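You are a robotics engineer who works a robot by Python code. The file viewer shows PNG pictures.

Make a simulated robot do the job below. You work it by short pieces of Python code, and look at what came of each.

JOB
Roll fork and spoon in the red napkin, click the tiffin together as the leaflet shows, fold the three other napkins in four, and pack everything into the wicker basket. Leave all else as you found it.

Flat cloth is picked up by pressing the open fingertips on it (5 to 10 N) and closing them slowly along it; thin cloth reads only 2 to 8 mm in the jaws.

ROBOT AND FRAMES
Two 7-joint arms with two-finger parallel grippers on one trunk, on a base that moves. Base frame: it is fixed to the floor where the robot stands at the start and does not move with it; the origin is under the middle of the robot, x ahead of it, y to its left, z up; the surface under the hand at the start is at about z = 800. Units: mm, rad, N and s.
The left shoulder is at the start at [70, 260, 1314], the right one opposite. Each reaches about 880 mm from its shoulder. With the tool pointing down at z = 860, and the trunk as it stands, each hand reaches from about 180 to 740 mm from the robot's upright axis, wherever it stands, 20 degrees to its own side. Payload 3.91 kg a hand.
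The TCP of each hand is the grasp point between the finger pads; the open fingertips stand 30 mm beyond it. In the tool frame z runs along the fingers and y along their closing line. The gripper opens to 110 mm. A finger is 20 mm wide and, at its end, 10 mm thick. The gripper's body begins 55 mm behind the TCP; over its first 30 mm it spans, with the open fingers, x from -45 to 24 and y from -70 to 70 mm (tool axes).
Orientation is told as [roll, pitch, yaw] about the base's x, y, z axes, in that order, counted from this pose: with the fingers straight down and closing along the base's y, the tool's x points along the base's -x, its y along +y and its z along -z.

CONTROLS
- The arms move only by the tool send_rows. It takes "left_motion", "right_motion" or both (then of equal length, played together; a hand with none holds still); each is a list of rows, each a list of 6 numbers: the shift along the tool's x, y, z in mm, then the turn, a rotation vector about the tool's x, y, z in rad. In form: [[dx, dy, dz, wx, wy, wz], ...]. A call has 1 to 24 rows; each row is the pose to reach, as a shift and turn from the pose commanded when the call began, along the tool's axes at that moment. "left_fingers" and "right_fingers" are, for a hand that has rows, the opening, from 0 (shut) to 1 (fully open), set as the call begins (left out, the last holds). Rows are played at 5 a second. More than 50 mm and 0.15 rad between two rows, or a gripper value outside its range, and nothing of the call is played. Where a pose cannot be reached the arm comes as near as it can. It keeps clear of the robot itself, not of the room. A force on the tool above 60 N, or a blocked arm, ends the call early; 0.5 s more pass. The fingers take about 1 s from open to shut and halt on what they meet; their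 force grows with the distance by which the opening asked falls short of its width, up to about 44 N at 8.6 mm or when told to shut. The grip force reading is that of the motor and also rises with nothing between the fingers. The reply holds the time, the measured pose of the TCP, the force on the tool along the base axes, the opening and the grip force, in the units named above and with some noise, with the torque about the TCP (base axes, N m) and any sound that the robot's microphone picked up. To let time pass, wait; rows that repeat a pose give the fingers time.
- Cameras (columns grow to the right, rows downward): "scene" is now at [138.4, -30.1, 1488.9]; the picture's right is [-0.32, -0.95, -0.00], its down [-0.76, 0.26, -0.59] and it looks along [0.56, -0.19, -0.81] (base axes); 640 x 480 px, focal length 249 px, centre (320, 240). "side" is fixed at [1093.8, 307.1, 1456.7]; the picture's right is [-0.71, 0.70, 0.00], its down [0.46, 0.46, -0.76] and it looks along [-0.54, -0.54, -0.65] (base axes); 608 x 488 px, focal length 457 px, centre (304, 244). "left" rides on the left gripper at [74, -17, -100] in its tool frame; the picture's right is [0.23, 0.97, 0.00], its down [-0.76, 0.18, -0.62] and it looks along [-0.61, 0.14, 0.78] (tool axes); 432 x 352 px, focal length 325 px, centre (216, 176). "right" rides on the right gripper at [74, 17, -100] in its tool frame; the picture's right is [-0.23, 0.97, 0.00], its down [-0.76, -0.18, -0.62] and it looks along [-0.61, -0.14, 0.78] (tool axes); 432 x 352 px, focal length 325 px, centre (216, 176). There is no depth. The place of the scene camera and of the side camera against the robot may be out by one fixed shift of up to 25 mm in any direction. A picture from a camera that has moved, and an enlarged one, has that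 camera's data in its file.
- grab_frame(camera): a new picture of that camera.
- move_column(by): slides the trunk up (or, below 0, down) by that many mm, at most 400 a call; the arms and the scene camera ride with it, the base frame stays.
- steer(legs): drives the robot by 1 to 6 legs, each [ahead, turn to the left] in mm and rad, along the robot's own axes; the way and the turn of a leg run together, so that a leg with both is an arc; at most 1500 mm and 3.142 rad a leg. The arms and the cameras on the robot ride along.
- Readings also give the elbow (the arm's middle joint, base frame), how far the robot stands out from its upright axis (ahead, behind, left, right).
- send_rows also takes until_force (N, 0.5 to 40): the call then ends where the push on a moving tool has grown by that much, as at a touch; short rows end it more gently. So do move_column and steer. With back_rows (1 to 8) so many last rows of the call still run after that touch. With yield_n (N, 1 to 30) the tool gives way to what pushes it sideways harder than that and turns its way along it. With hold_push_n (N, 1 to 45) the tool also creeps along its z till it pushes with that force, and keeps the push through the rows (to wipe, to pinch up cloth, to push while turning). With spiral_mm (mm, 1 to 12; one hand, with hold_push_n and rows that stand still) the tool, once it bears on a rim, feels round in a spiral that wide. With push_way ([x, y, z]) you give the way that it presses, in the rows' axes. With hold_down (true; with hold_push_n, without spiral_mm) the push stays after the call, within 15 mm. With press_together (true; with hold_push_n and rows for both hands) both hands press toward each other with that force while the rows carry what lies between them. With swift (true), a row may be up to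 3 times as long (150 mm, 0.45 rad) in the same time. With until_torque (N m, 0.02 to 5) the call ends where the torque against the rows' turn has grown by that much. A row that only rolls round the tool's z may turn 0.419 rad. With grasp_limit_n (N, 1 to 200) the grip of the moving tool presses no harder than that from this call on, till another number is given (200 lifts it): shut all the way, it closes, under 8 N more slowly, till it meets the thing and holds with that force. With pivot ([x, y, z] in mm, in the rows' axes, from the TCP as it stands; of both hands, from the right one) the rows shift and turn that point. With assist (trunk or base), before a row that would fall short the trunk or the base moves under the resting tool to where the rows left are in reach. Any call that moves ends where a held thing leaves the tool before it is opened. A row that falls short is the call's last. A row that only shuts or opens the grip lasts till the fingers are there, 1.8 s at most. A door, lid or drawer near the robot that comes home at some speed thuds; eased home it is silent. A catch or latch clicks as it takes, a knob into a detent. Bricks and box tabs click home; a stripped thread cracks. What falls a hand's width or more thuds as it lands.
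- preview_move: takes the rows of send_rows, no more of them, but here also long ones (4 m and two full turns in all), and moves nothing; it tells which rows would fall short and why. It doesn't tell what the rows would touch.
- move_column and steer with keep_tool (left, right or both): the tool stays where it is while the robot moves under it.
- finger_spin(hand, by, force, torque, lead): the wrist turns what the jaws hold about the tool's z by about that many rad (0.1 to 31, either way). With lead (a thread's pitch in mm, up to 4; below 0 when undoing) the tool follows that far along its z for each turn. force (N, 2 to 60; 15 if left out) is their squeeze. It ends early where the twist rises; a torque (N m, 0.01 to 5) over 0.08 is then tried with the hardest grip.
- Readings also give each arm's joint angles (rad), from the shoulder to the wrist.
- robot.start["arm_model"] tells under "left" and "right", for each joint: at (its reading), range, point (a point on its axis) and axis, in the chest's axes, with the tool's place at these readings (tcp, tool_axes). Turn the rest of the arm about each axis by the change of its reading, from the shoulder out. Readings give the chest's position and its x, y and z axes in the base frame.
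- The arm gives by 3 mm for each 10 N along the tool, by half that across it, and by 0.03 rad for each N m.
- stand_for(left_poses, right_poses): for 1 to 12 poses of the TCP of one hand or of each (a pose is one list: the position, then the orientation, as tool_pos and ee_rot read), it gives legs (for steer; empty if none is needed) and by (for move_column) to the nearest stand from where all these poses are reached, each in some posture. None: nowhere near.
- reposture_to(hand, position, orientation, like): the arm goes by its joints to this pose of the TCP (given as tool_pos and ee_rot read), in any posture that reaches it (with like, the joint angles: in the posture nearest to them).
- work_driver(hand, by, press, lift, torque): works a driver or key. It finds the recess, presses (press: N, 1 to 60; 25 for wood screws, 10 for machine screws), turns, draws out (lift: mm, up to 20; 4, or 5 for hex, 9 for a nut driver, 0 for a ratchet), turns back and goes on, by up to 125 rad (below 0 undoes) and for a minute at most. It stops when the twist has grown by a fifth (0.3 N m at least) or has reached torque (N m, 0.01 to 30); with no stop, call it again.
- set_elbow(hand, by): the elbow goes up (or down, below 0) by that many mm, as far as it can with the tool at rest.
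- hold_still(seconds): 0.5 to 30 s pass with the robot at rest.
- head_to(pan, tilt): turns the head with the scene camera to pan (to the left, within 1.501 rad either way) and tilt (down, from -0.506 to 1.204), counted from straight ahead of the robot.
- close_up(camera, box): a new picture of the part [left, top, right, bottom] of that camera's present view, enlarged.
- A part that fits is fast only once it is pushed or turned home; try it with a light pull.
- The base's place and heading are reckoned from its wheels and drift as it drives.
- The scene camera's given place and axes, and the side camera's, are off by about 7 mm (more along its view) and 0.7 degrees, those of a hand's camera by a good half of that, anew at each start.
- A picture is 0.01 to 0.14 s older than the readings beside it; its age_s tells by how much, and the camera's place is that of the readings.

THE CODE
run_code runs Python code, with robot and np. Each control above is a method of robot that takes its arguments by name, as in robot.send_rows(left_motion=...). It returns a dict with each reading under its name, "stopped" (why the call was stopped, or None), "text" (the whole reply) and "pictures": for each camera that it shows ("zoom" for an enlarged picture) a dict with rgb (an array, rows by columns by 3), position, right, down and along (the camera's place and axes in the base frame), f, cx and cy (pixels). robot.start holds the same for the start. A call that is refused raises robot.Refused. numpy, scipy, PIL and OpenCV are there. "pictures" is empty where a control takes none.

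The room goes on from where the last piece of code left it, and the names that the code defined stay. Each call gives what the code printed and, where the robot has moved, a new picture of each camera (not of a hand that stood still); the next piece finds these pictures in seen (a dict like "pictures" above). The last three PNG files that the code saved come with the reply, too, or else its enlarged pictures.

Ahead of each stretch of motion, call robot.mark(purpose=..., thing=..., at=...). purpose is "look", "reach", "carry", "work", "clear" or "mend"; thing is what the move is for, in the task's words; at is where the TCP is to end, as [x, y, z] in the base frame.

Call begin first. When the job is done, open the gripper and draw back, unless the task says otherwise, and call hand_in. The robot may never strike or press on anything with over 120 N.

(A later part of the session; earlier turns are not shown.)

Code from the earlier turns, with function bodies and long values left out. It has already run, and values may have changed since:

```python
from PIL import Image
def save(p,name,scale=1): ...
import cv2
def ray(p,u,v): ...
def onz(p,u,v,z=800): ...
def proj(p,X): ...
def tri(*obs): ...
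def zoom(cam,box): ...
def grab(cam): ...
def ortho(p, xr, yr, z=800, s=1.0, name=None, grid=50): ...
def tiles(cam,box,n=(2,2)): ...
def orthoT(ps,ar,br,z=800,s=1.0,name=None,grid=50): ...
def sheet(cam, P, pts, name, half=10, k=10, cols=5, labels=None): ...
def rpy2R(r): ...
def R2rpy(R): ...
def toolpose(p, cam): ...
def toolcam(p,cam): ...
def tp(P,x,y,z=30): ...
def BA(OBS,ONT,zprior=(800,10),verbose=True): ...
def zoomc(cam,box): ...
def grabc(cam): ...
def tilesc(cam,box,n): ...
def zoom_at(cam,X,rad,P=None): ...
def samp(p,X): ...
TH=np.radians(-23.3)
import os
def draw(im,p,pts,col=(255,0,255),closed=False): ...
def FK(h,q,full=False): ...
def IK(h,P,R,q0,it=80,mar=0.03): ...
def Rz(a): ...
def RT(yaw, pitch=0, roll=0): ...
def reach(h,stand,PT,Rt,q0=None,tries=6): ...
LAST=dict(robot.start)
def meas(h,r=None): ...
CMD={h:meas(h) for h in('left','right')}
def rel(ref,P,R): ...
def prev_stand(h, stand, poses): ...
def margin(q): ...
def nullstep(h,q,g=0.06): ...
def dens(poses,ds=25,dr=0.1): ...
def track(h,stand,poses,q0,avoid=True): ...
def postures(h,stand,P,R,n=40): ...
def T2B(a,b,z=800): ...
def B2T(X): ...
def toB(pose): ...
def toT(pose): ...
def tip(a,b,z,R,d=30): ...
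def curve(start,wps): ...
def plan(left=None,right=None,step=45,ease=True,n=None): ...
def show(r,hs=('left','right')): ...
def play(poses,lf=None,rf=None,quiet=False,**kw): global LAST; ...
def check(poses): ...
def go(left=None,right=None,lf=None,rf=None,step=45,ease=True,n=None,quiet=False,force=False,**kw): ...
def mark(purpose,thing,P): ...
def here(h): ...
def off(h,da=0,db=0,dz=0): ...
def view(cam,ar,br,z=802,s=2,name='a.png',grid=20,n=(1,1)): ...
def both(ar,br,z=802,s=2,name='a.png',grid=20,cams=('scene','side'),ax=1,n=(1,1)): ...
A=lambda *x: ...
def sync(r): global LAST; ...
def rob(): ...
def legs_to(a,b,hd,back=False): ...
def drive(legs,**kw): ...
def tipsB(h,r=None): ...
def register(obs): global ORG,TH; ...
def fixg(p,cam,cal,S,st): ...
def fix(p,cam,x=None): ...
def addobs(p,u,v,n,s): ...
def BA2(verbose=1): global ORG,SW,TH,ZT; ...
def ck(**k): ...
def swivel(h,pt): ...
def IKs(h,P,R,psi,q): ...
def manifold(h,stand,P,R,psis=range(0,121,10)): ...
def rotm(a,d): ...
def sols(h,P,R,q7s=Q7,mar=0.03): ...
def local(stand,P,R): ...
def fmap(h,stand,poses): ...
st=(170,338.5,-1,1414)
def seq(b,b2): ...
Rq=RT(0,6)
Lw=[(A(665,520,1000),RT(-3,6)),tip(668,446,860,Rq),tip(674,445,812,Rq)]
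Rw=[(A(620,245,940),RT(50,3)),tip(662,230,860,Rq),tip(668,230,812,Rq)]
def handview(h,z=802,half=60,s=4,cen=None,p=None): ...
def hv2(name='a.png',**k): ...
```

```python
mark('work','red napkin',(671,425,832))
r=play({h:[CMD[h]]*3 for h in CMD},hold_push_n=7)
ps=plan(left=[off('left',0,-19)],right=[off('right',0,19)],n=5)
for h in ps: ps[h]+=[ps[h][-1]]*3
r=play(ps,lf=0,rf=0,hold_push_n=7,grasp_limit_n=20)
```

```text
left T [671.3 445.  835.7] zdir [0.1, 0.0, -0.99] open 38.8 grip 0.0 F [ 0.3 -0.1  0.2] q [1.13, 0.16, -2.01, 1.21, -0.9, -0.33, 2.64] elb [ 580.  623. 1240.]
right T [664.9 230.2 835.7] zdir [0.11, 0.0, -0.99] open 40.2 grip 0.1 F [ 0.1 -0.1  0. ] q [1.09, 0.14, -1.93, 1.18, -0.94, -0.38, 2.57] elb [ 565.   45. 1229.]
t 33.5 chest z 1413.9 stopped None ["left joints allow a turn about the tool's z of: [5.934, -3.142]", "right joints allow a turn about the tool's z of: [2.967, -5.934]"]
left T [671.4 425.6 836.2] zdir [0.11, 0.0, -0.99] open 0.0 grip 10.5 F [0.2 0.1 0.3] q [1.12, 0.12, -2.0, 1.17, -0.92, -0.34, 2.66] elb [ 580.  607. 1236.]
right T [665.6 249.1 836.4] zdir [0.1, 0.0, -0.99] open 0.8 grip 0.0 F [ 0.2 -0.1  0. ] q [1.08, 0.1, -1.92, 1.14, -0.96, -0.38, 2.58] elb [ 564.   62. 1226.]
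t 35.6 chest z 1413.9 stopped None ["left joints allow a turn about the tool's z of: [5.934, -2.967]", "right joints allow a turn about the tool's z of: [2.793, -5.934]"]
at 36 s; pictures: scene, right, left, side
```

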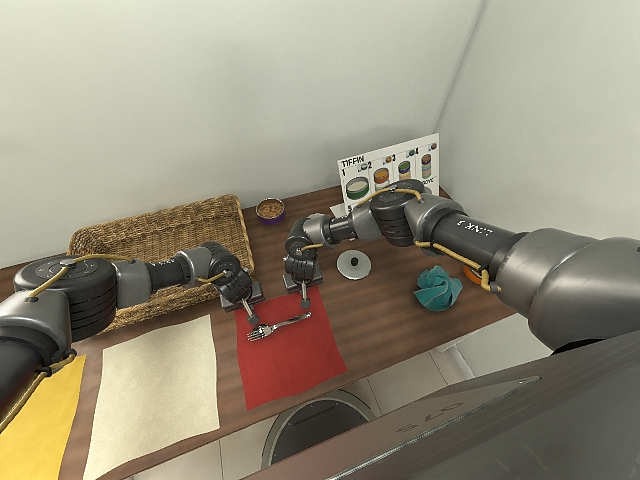

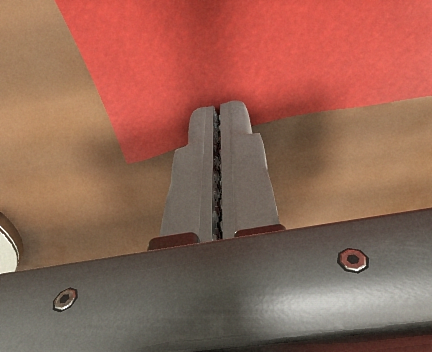

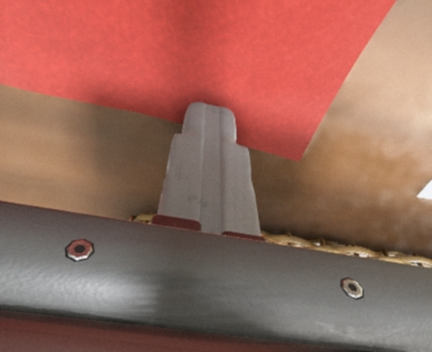

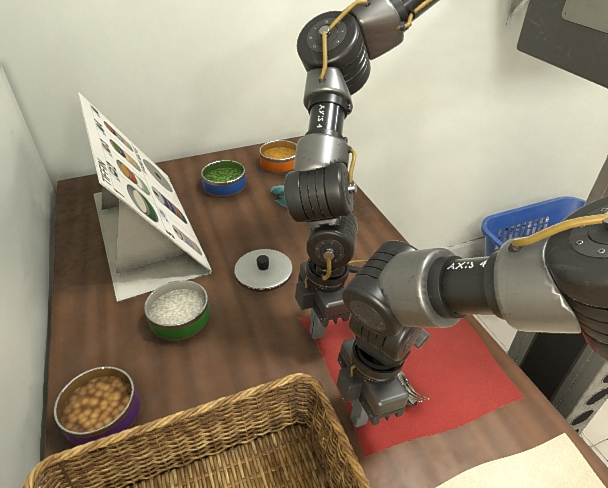

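```python
mark('mend','red napkin',(671,445,832))
r=go(left=[tip(673,445,806,Rq)],right=[tip(667,230,806,Rq)],lf=40,rf=40,n=3,quiet=True)
r=play({h:[CMD[h]]*6 for h in CMD},hold_push_n=7)
print(r['text'])
```

```text
left T [670.3 445.5 832.1] zdir [0.11, 0.0, -0.99] open 40.0 grip 0.7 F [0.9 0.  5.2] q [1.11, 0.16, -1.99, 1.19, -0.89, -0.34, 2.62] elb [ 577.  625. 1234.]
right T [665.  230.6 832. ] zdir [0.11, -0.0, -0.99] open 40.0 grip 0.3 F [-0.1 -1.2  7.7] q [1.07, 0.14, -1.92, 1.16, -0.94, -0.38, 2.55] elb [ 562.   47. 1224.]
t 38.9 chest z 1413.9 stopped None ["left joints allow a turn about the tool's z of: [5.934, -3.142]", "right joints allow a turn about the tool's z of: [2.967, -5.934]"]
time: 38.9
left_tool_pos: [785.6, 141.0, 832.1]
left_ee_rot: [0.0, -0.106, -0.412]
left_contact_force: [0.8, -0.3, 5.2]
left_mean force: [0.21, 0.11, 4.76]
left_ft_torque: [0.11, 0.0, 0.0]
left_opening: 40.0
left_grip_force: 0.7
left_joint angles: [1.11, 0.164, -1.993, 1.192, -0.894, -0.342, 2.623]
left_elbow: [773.0, 343.0, 1234.0]
right_tool_pos: [694.0, -53.5, 832.0]
right_ee_rot: [-0.002, -0.106, -0.414]
right_contact_force: [-0.6, -1.1, 7.7]
right_mean force: [-0.19, -0.68, 4.64]
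right_ft_torque: [-0.03, 0.07, 0.0]
right_opening: 40.0
right_grip_force: 0.3
right_joint angles: [1.073, 0.14, -1.915, 1.157, -0.939, -0.382, 2.55]
right_elbow: [526.0, -180.0, 1224.1]
left joints allow a turn about the tool's z of: [5.934, -3.142]
right joints allow a turn about the tool's z of: [2.967, -5.934]
trunk travel left (down, up): [-924.0, 16.0]
robot x, y, heading: [283.1, 243.3, -0.434]
stands out: [560.0, 280.0, 380.0, 360.0]
chest position: [282.7, 245.1, 1413.9]
chest axes: [[0.9078, -0.4193, 0.001], [0.4193, 0.9078, 0.0001], [-0.001, 0.0003, 1.0]]
head pan, tilt: [-0.326, 0.939]
at 39 s; pictures: scene, right, left, side
```

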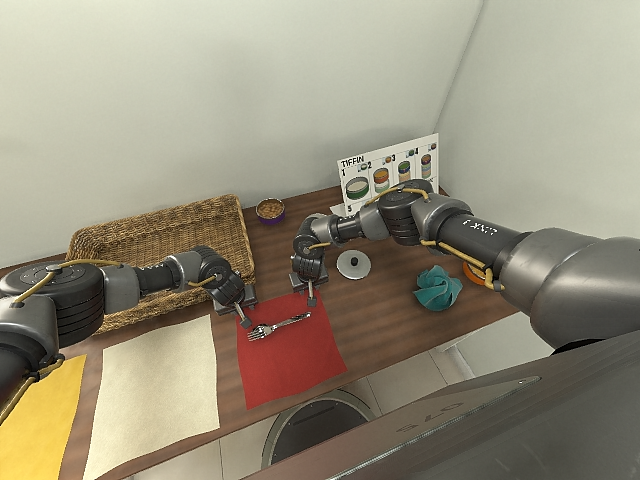

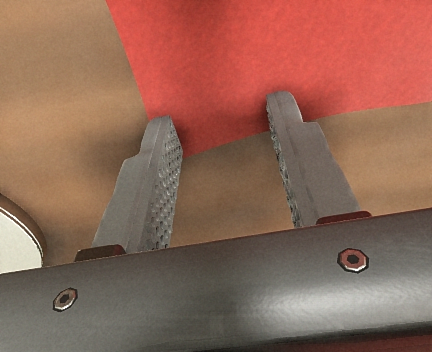

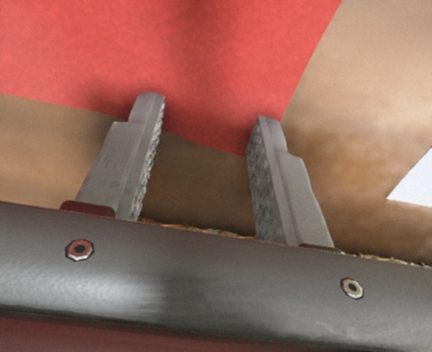

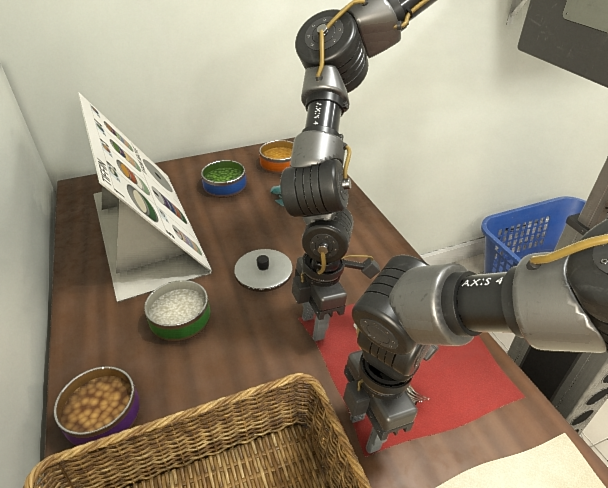

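```python
mark('work','red napkin',(671,425,832))
def pinch(shift,N=7,lim=20,n=5,hold=3,**kw):
    ps=plan(**{h:[off(h,*d)] for h,d in shift.items()},n=n)
    for h in ps: ps[h]+=[ps[h][-1]]*hold
    return play(ps,lf=0 if 'left' in ps else None,rf=0 if 'right' in ps else None,hold_push_n=N,grasp_limit_n=lim,**kw)
r=pinch({'left':(0,-19),'right':(0,19)})
```

```text
left T [670.  425.6 832.2] zdir [0.1, -0.0, -0.99] open 2.8 grip 2.6 F [0.4 0.4 4.3] q [1.1, 0.12, -1.98, 1.15, -0.92, -0.34, 2.62] elb [ 576.  607. 1231.]
right T [664.7 249.9 832. ] zdir [0.1, -0.0, -0.99] open 12.2 grip 0.3 F [-0.4 -0.7  7.3] q [1.06, 0.09, -1.9, 1.12, -0.96, -0.38, 2.56] elb [ 562.   65. 1221.]
t 41.0 chest z 1413.9 stopped None ["left joints allow a turn about the tool's z of: [5.934, -2.967]", "right joints allow a turn about the tool's z of: [2.793, -5.934]"]
at 41 s; pictures: scene, right, left, side
```

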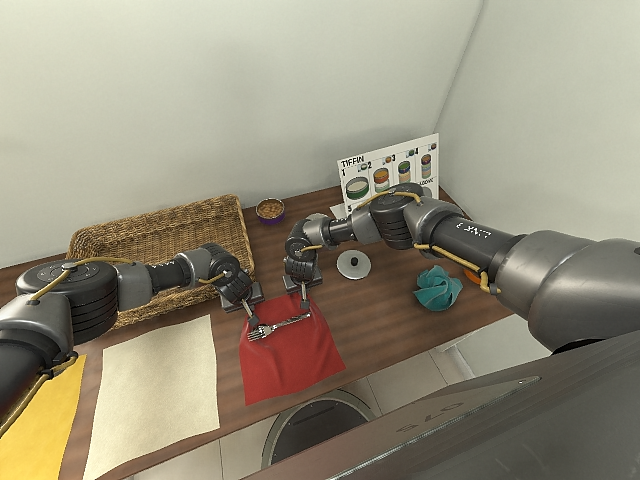

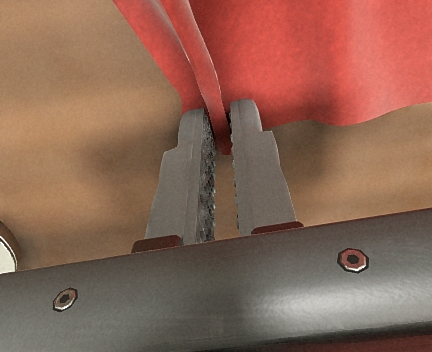

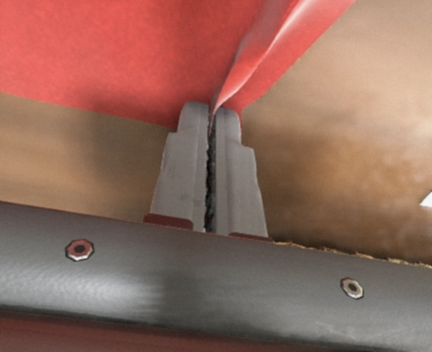

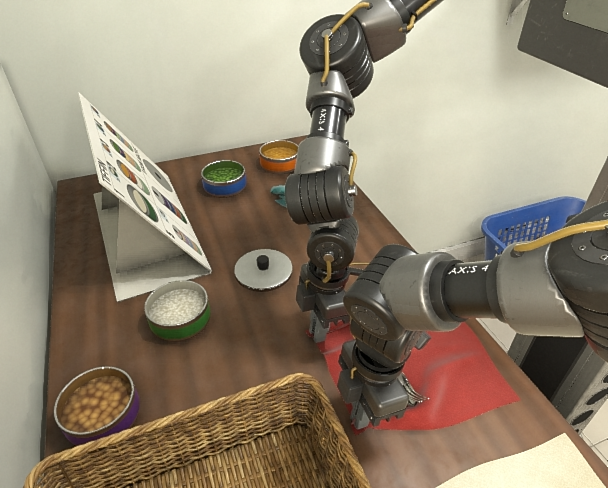

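```python
r=robot.grab_frame(camera='scene');print(r['text'])
save(zoomc('scene',[215,280,365,410]),'a.png',1.5)
a=zoomc('left',[130,20,330,180]);b=zoomc('right',[110,20,310,180]);Image.fromarray(np.hstack([a['rgb'],b['rgb']])).save('b.png')
```

```text
taken
at 41 s; pictures: a.png, b.png
```

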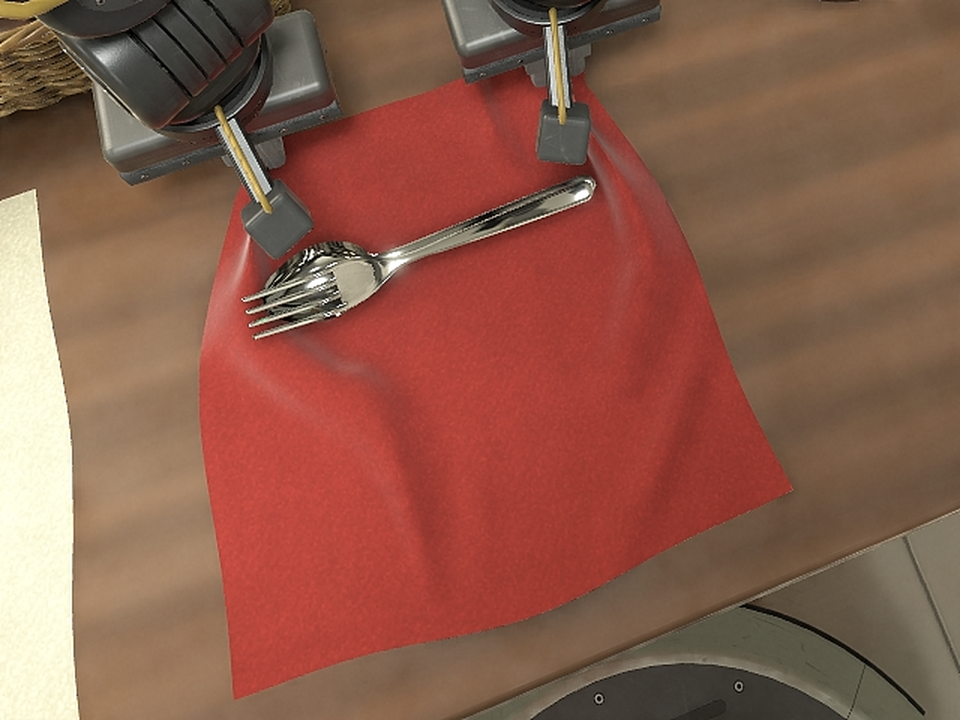

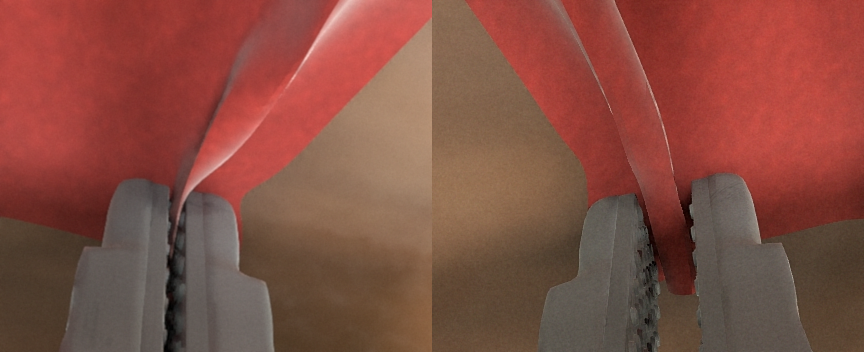

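```python
r=play({h:[CMD[h]] for h in CMD},lf=0,rf=0)
```

```text
left T [670.  425.7 832.1] zdir [0.1, -0.0, -0.99] open 2.0 grip 22.9 F [ 0.3 -0.3  7.2] q [1.1, 0.12, -1.98, 1.15, -0.91, -0.34, 2.62] elb [ 577.  609. 1231.]
right T [664.6 249.7 832. ] zdir [0.11, -0.0, -0.99] open 5.2 grip 33.3 F [-0.  -1.4  7.4] q [1.06, 0.09, -1.9, 1.12, -0.96, -0.39, 2.56] elb [ 561.   64. 1221.]
t 41.9 chest z 1413.9 stopped None ["left joints allow a turn about the tool's z of: [5.934, -2.967]", "right joints allow a turn about the tool's z of: [2.793, -5.934]"]
at 42 s; pictures: scene, right, side
```

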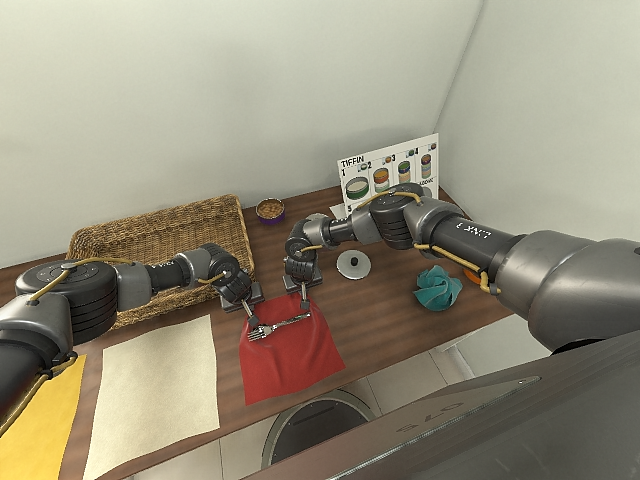

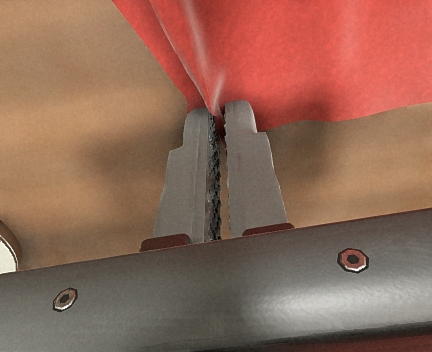

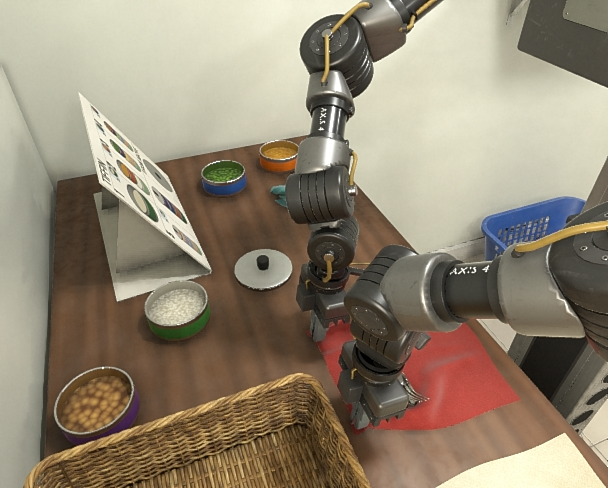

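```python
mark('work','red napkin',(528,425,835))
bl,br_=426,249
r=go(left=[tip(664,bl,825,RT(0,8)),tip(640,bl,850,RT(0,17)),tip(600,bl,860,RT(0,30)),tip(565,bl,845,RT(0,40)),tip(548,bl,817,RT(0,45))],
     right=[tip(657,br_,825,RT(0,8)),tip(632,br_,850,RT(0,17)),tip(592,br_,860,RT(0,30)),tip(557,br_,845,RT(0,40)),tip(538,br_,815,RT(0,45))],step=26)
save(zoomc('scene',[215,280,365,410]),'a.png',1.5);save(zoomc('side',[300,280,530,460]),'b.png',1.5)
```

```text
left T [527.6 426.4 835.7] zdir [0.71, -0.0, -0.71] open 2.0 grip 22.4 F [ 1.3 -0.8  2.4] q [0.91, 0.12, -2.34, 1.7, -0.49, -1.53, 2.84] elb [ 531.  615. 1166.]
right T [516.5 249.7 833.3] zdir [0.7, 0.0, -0.71] open 6.0 grip 22.7 F [ 0.5 -0.1  0.1] q [0.91, 0.08, -2.35, 1.69, -0.54, -1.53, 2.88] elb [ 519.   63. 1163.]
t 44.5 chest z 1414.2 stopped None ["left joints allow a turn about the tool's z of: [6.283, -1.047]", "right joints allow a turn about the tool's z of: [0.873, -6.283]"]
at 45 s; pictures: scene, right, left, side, a.png, b.png
```

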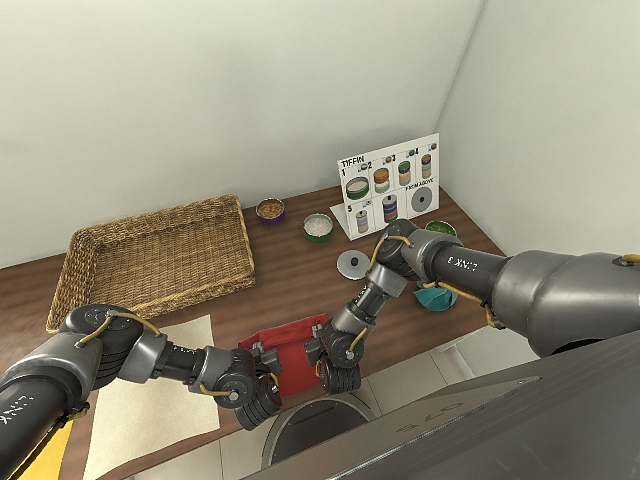

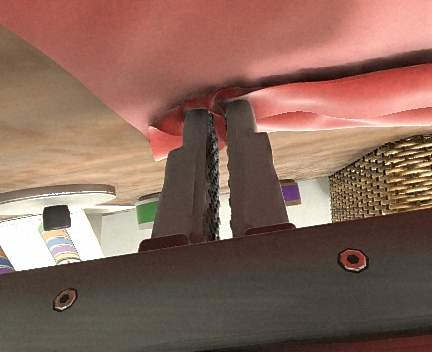

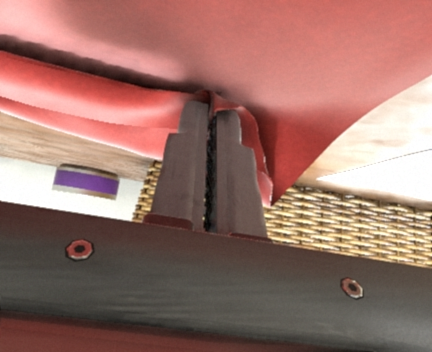

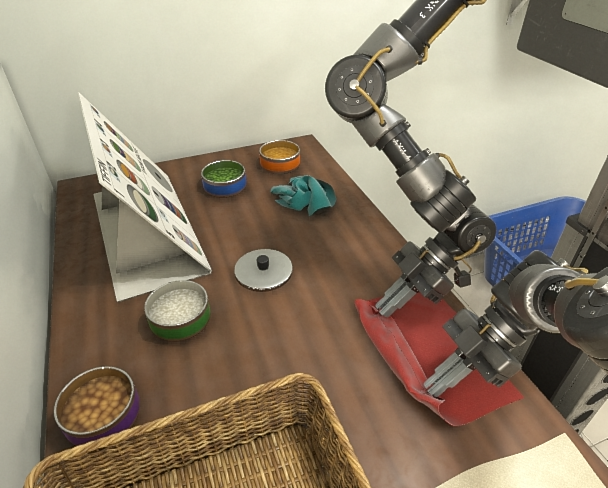

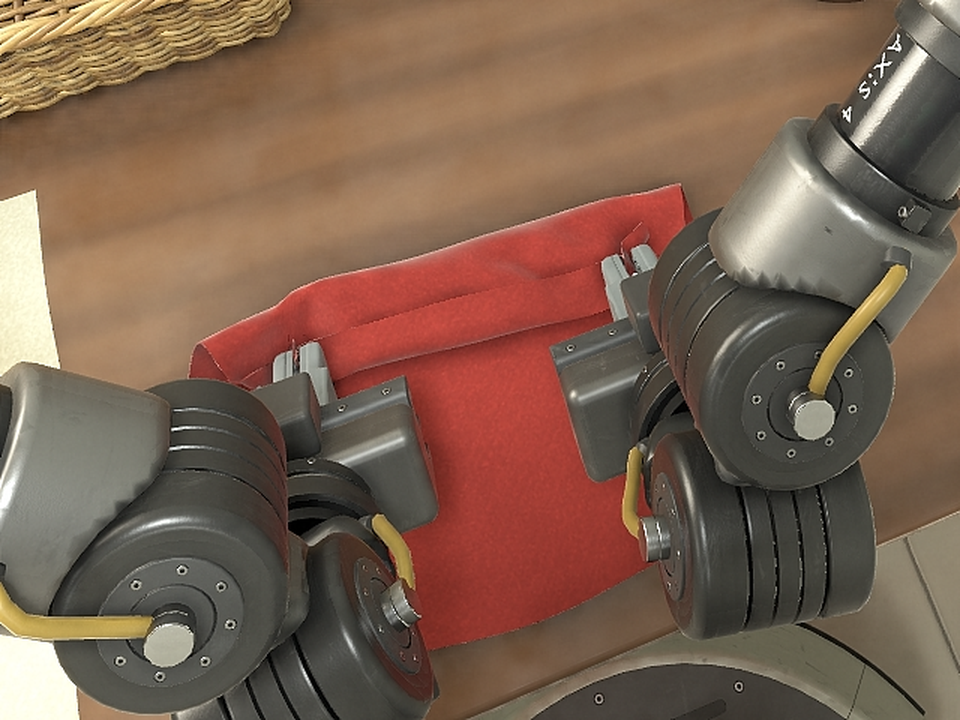

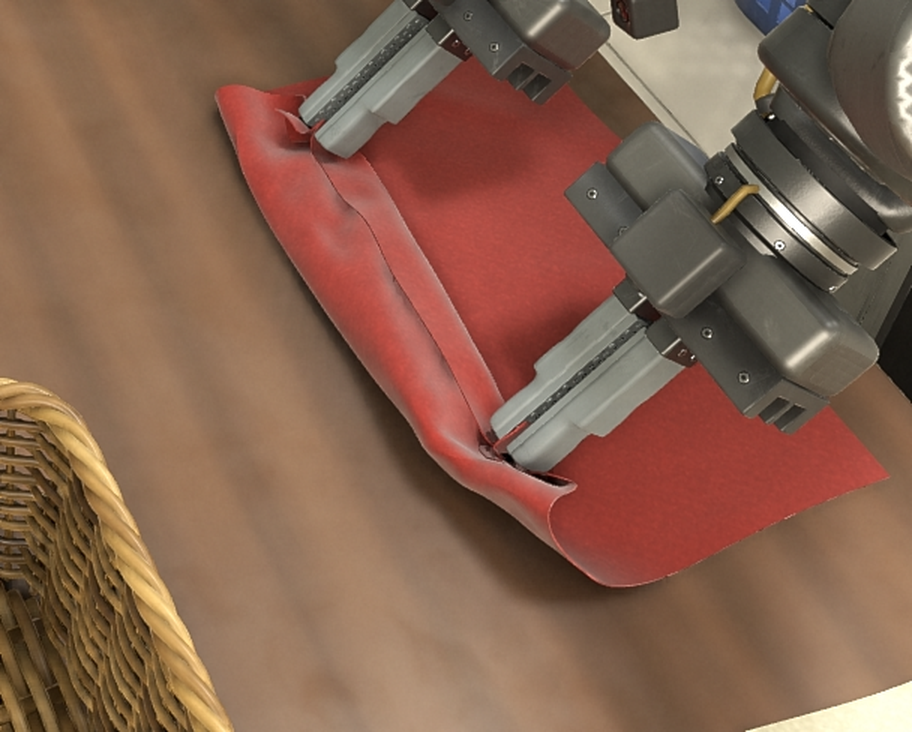

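```python
mark('clear','red napkin',(440,445,875))
go(left=[off('left',0,6)],right=[off('right',0,-6)],lf=40,rf=40,n=2,quiet=True)
r=go(left=[tip(525,440,835,RT(0,45)),tip(455,452,850,RT(0,38))],right=[tip(515,236,835,RT(0,45)),tip(450,236,850,RT(0,38))],step=35)
save(zoomc('side',[300,280,530,460]),'b.png',1.5);both((360,660),(170,520),s=2)
```

```text
left T [437.2 453.  871.1] zdir [0.62, 0.0, -0.79] open 40.0 grip 0.1 F [ 0.9 -0.8  1.7] q [0.79, 0.28, -2.25, 2.0, -0.42, -1.73, 2.65] elb [ 496.  673. 1140.]
right T [431.3 236.7 871.1] zdir [0.61, -0.0, -0.79] open 40.0 grip 0.1 F [-0.2 -0.1 -0.2] q [0.78, 0.24, -2.24, 1.98, -0.38, -1.72, 2.58] elb [ 484.    7. 1135.]
t 46.7 chest z 1414.1 stopped None ["left joints allow a turn about the tool's z of: [2.618, -0.524]", "right joints allow a turn about the tool's z of: [0.698, -2.618]"]
at 47 s; pictures: scene, right, left, side, b.png, a.png
```

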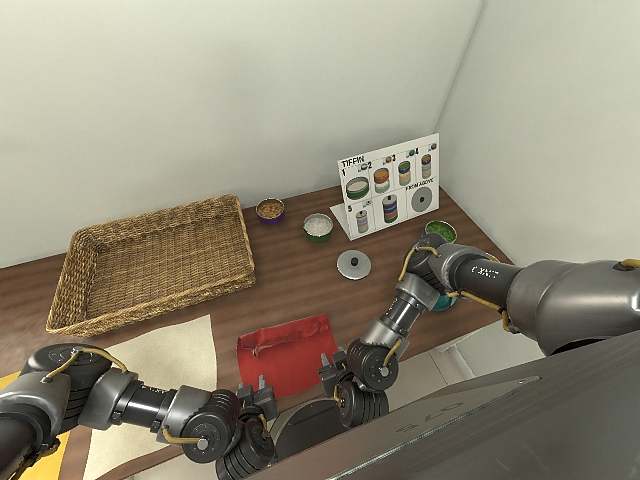

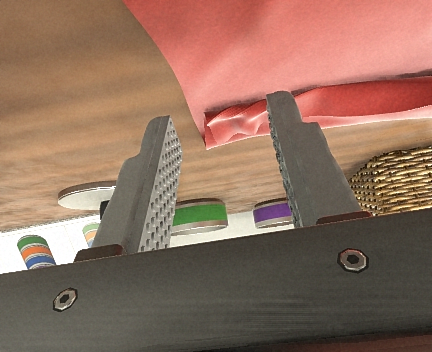

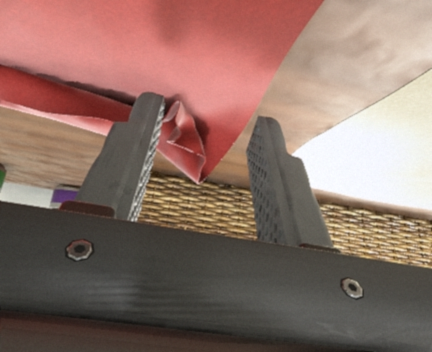

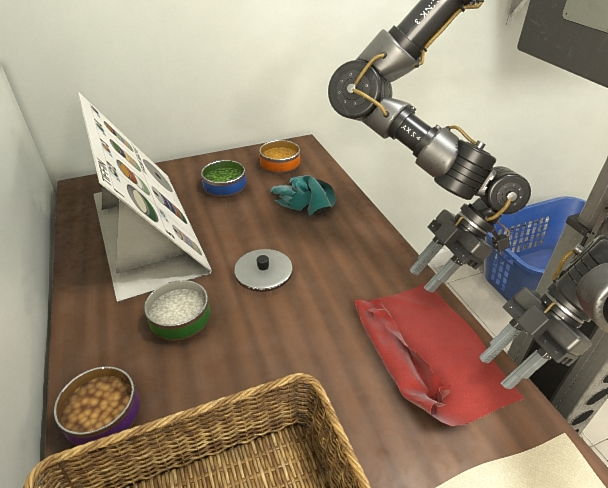

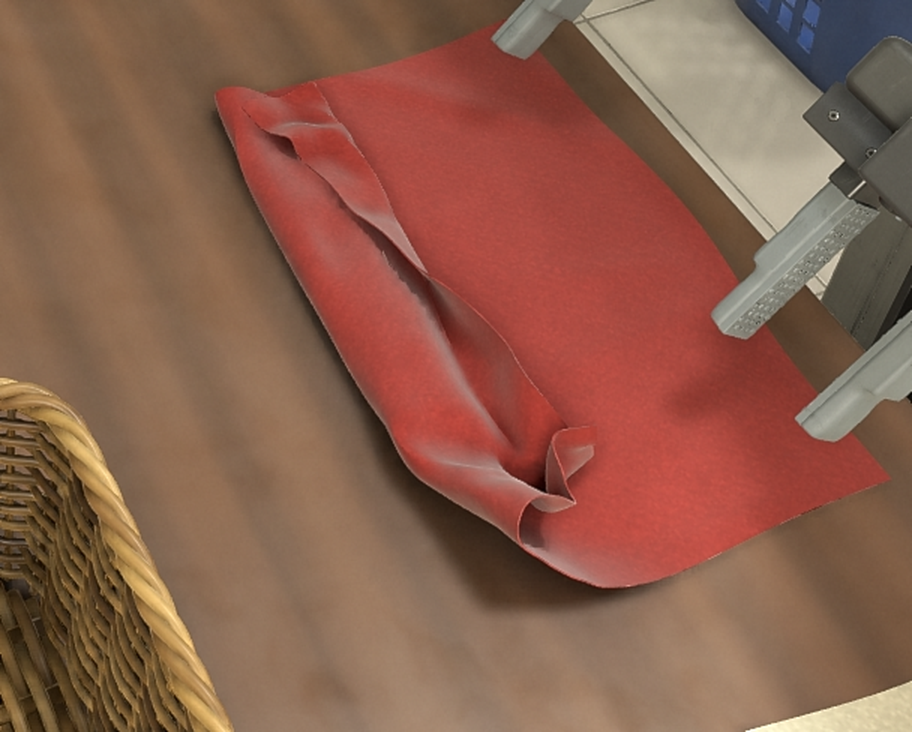

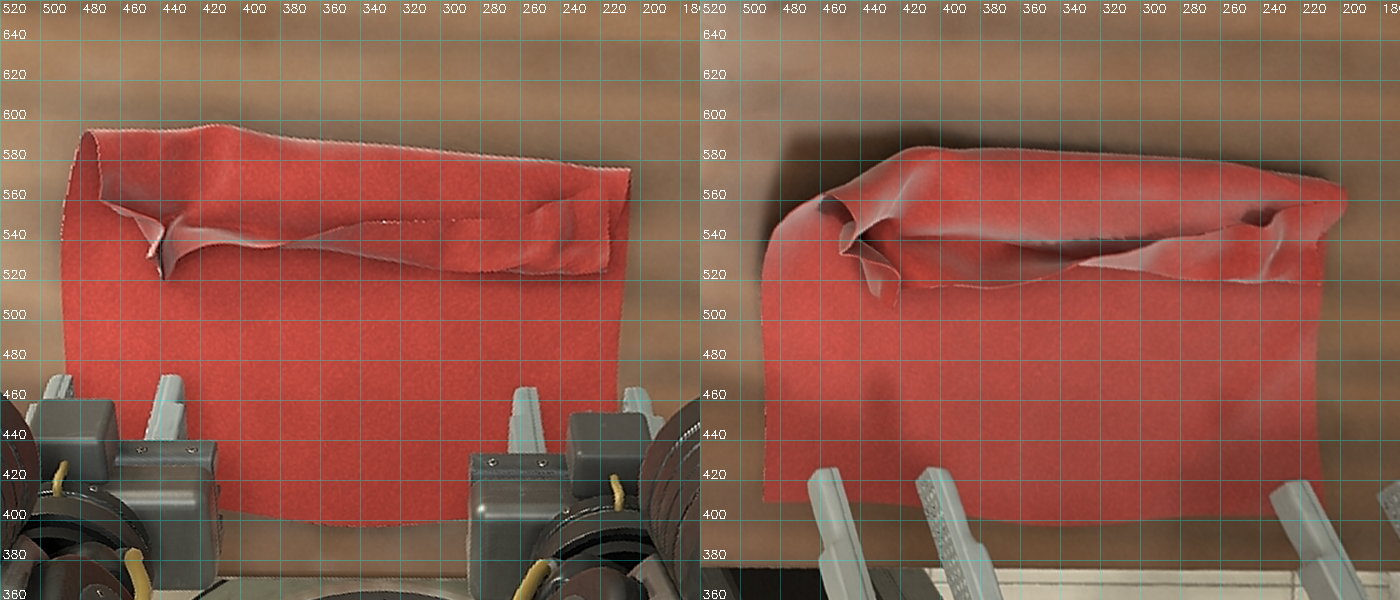

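```python
def edgepose(a,b,R,dz=2.0,z=801):
    # pose whose lowest fingertip edge stands dz over (a,b,z)
    x=R[:,0];s=-np.sign(x[2]) if abs(x[2])>0.02 else 0
    return tip(*(A(a,b,z+dz)-10*s*x),R)
def press(hs,N=7,rows=5):
    R_t=CMD[hs[0]][1];pw=[float(x) for x in R_t.T@A(0,0,-1)]
    for k in range(3):
        r=play({h:[CMD[h]]*(rows if k==0 else 3) for h in hs},hold_push_n=N,push_way=pw,quiet=True)
        if all(r[h+'_contact_force'][2]-F0[h][2]>0.6*N for h in hs):break
    show(r,hs);print({h:(Rz(-TH)@np.array(r[h+'_ft_torque'])).round(2).tolist() for h in hs});return r,pw
def tare():
    global F0
    F0={h:np.array(LAST[h+'_contact_force']) for h in CMD}
Rq=RT(0,36)
mark('reach','red napkin',(405,461,833))
r=go(left=[edgepose(418,460,Rq,22),edgepose(415,461,Rq)],right=[edgepose(413,234,Rq,22),edgepose(410,234,Rq)],lf=31,rf=31,step=30)
tare();hv2()
```

```text
left T [406.4 461.1 831.3] zdir [0.59, 0.0, -0.81] open 31.0 grip 0.0 F [ 1.4 -0.7  4.9] q [0.77, 0.2, -2.39, 1.9, -0.42, -1.67, 2.8] elb [ 490.  647. 1129.]
right T [401.4 234.3 831.4] zdir [0.59, 0.0, -0.81] open 31.0 grip 0.1 F [ 0.3 -0.1  3.2] q [0.75, 0.16, -2.37, 1.87, -0.37, -1.67, 2.72] elb [ 476.   34. 1124.]
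t 47.6 chest z 1414.3 stopped None ["left joints allow a turn about the tool's z of: [3.142, -0.349]", "right joints allow a turn about the tool's z of: [0.524, -3.142]"]
at 48 s; pictures: scene, right, left, side, a.png
```

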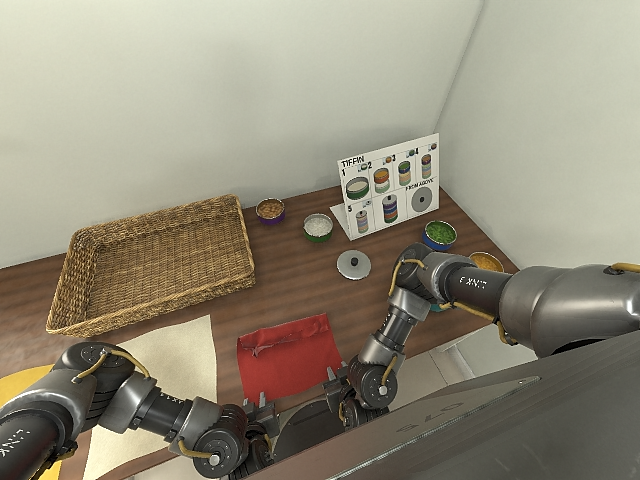

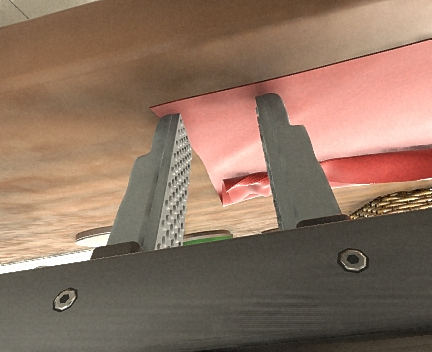

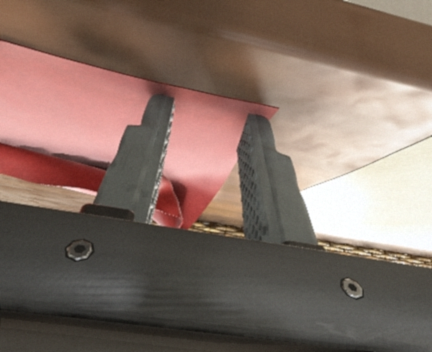

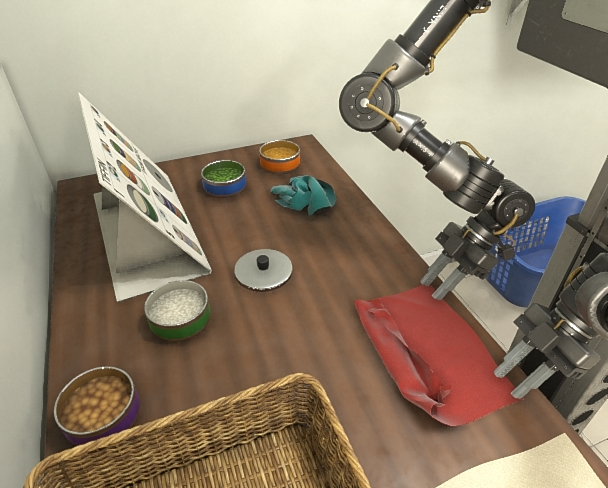

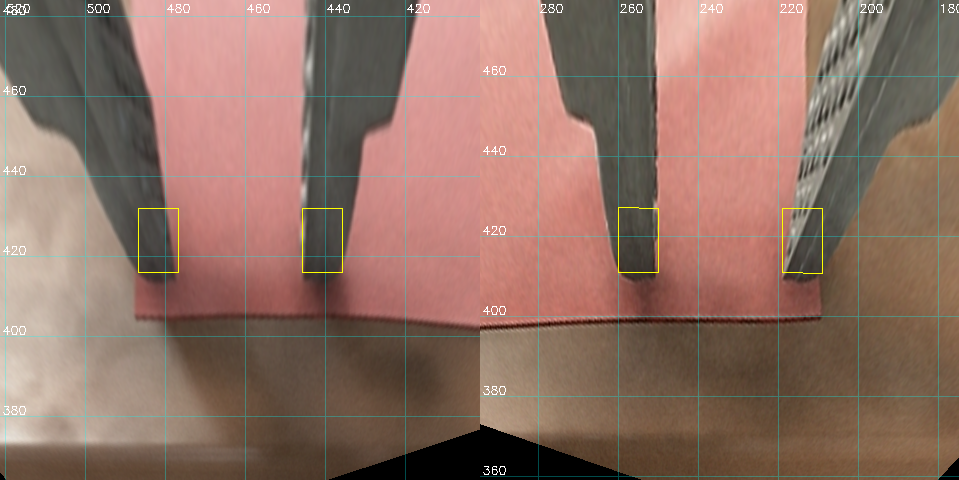

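```python
F0={'left':A(0,0,1.5),'right':A(0,0,0)}
mark('work','red napkin',(405,446,831))
r,pw=press(['left','right'],rows=3)
r=pinch({'left':(0,-14.5),'right':(0,14.5)},n=6,hold=5,push_way=pw)
```

```text
left T [406.3 461.1 831.3] zdir [0.59, 0.0, -0.81] open 31.0 grip 0.2 F [ 1.5 -0.7  6. ] q [0.77, 0.2, -2.39, 1.9, -0.42, -1.67, 2.8] elb [ 490.  647. 1129.]
right T [401.2 234.5 831.2] zdir [0.59, 0.0, -0.81] open 31.0 grip 0.1 F [ 1.7 -0.6  8.7] q [0.75, 0.16, -2.37, 1.87, -0.37, -1.67, 2.72] elb [ 476.   35. 1124.]
t 48.3 chest z 1414.2 stopped None ["left joints allow a turn about the tool's z of: [3.142, -0.349]", "right joints allow a turn about the tool's z of: [0.524, -3.142]"]
{'left': [0.03, 0.16, 0.03], 'right': [-0.08, -0.11, -0.02]}
left T [405.1 447.1 831.2] zdir [0.59, 0.0, -0.81] open 1.6 grip 24.6 F [0.8 0.8 9.6] q [0.74, 0.19, -2.35, 1.88, -0.42, -1.68, 2.76] elb [ 483.  643. 1123.]
right T [400.1 249.1 831.3] zdir [0.59, 0.0, -0.81] open 1.6 grip 22.8 F [ 1.  -1.3  7.9] q [0.73, 0.14, -2.33, 1.84, -0.37, -1.68, 2.68] elb [ 469.   40. 1118.]
t 51.0 chest z 1414.1 stopped None ["left joints allow a turn about the tool's z of: [3.142, -0.524]", "right joints allow a turn about the tool's z of: [0.698, -3.142]"]
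at 51 s; pictures: scene, right, left, side
```

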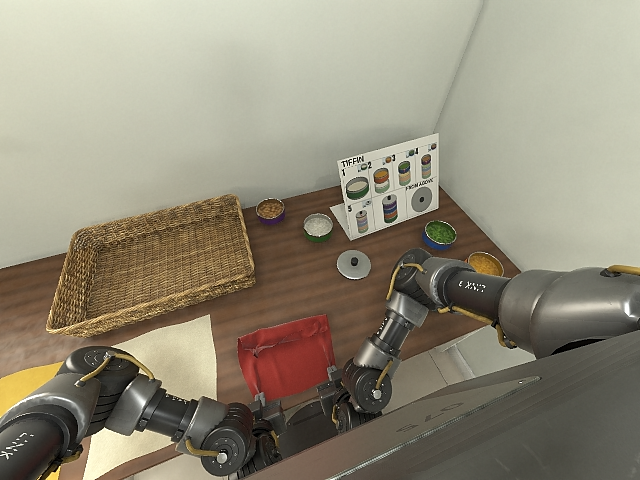

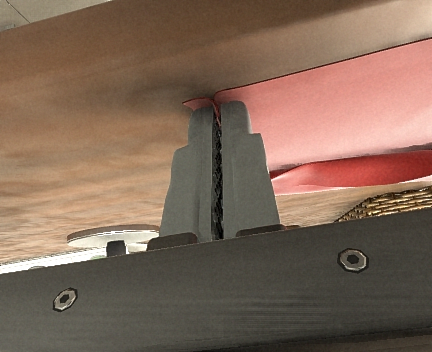

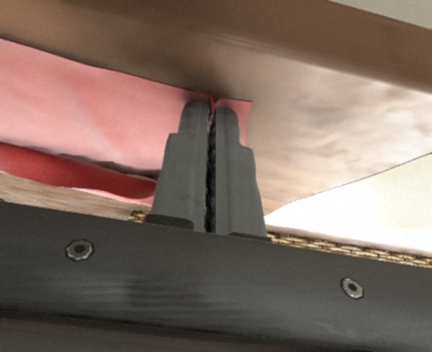

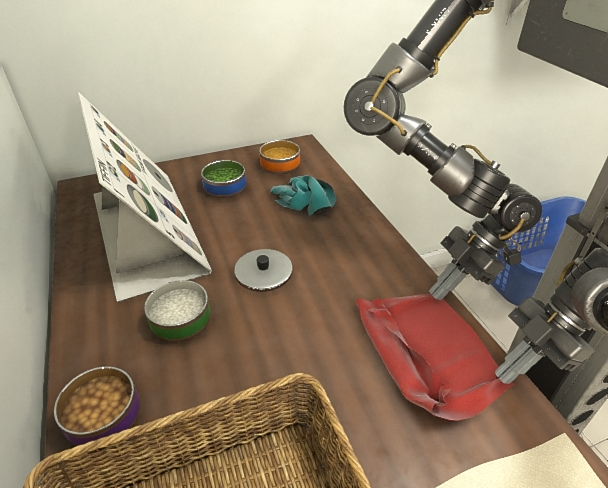

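```python
def arc(b,pe): return [tip(424,b,835,RT(0,36)),tip(462,b,878,RT(0,35)),tip(535,b,905,RT(0,26)),tip(598,b,880,RT(0,8)),tip(628,b,840,RT(0,(pe+0)/2)),tip(636,b,814,RT(0,pe))]
for pe in(-25,-15,-5):
    t=ck(left=arc(447,pe),right=arc(249,pe));print(pe,t)
    if 'short' not in t:break
mark('work','red napkin',(646,447,842))
r=go(left=arc(447,pe),right=arc(249,pe),step=30)
save(zoomc('scene',[215,280,365,410]),'a.png',1.5);save(zoomc('side',[300,280,530,460]),'b.png',1.5)
```

```text
-25 right hand would fall short: row 10, 11, 12 (row 10: the arm would meet the robot's body; short by 17.0 mm and 0.105 rad; another posture of the arm r
-15 right hand would fall short: row 9, 10 (row 9: the arm would meet the robot's body; short by 16.0 mm and 0.07 rad; another posture of the arm reaches 
-5 every row is in reach
left T [639.3 445.2 841.5] zdir [-0.09, 0.0, -1.0] open 1.6 grip 24.7 F [-0.3  0.2  0.1] q [0.25, -0.11, -0.31, 1.32, 0.09, -1.67, 0.25] elb [ 364.  544. 1058.]
right T [638.8 250.5 840.7] zdir [-0.09, -0.0, -1.0] open 1.6 grip 22.4 F [-0.1 -0.2  0.3] q [0.28, -0.14, -0.35, 1.24, -0.04, -1.65, 0.39] elb [ 369.  139. 1064.]
t 54.1 chest z 1414.1 stopped None ["left joints allow a turn about the tool's z of: [4.712, -1.745]", "right joints allow a turn about the tool's z of: [0.0, -5.934]"]
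at 54 s; pictures: scene, right, left, side, a.png, b.png
```

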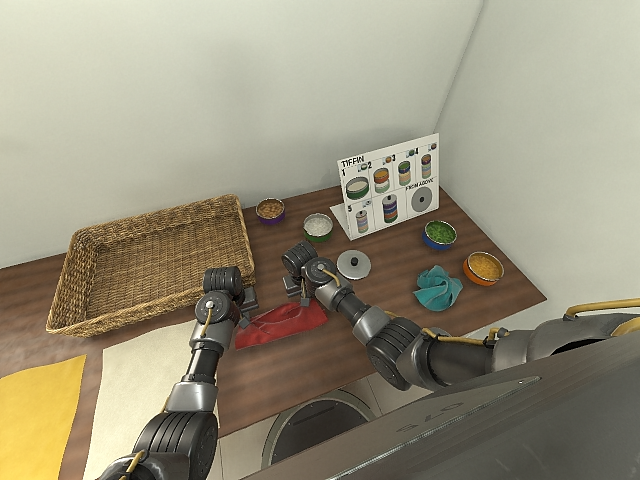

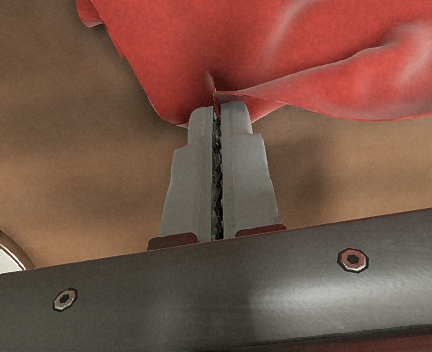

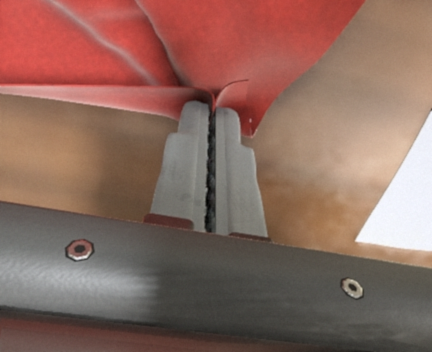

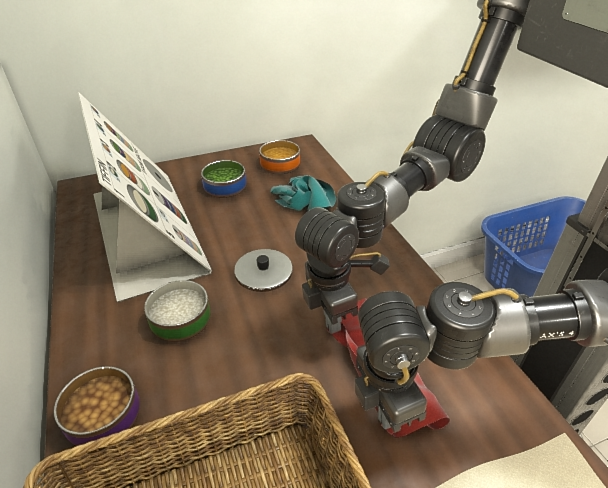

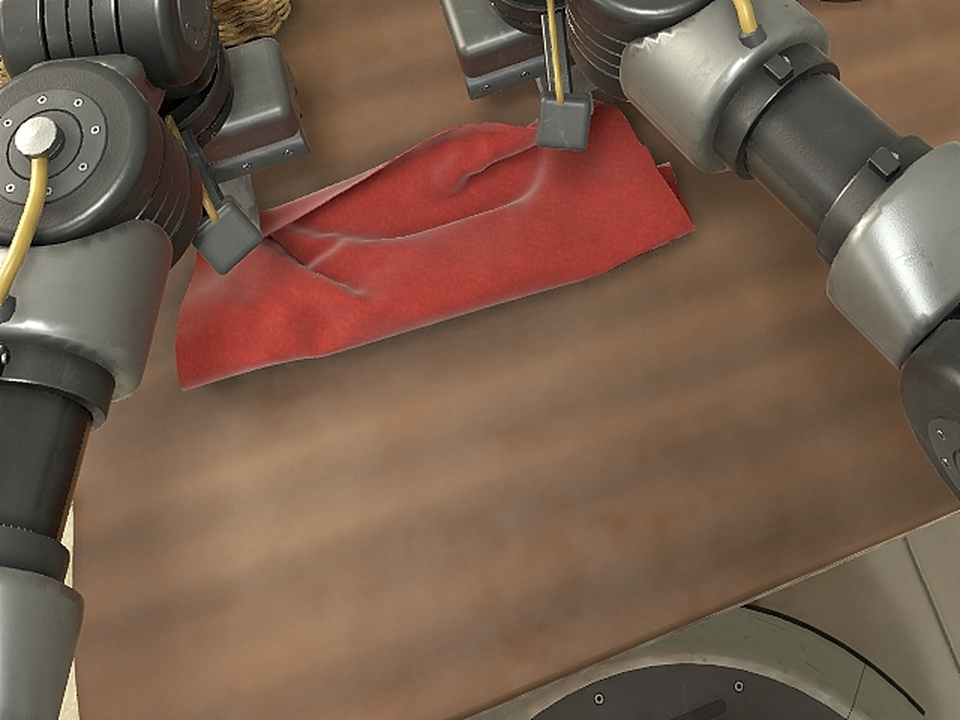

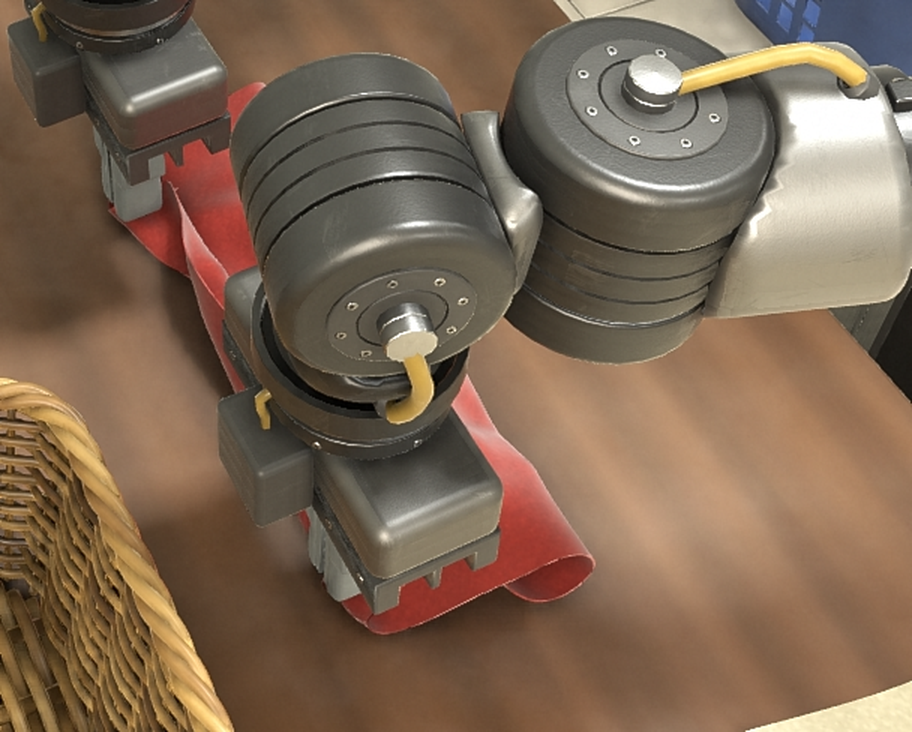

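```python
view('scene',(480,700),(170,520),z=812,s=3);hv2('b.png',z=810,half=75,s=4)
for pe in(-30,-20): print(pe,ck(left=[tip(658,447,812,RT(0,pe))],right=[tip(658,249,812,RT(0,pe))]))
```

```text
-30 right hand would fall short: row 5 (row 5: the arm is stretched; short by 3.0 mm and 0.035 rad; the last pose is in reach with the trunk moved by -150
-20 every row is in reach
at 54 s; pictures: scene, side, a.png, b.png
```

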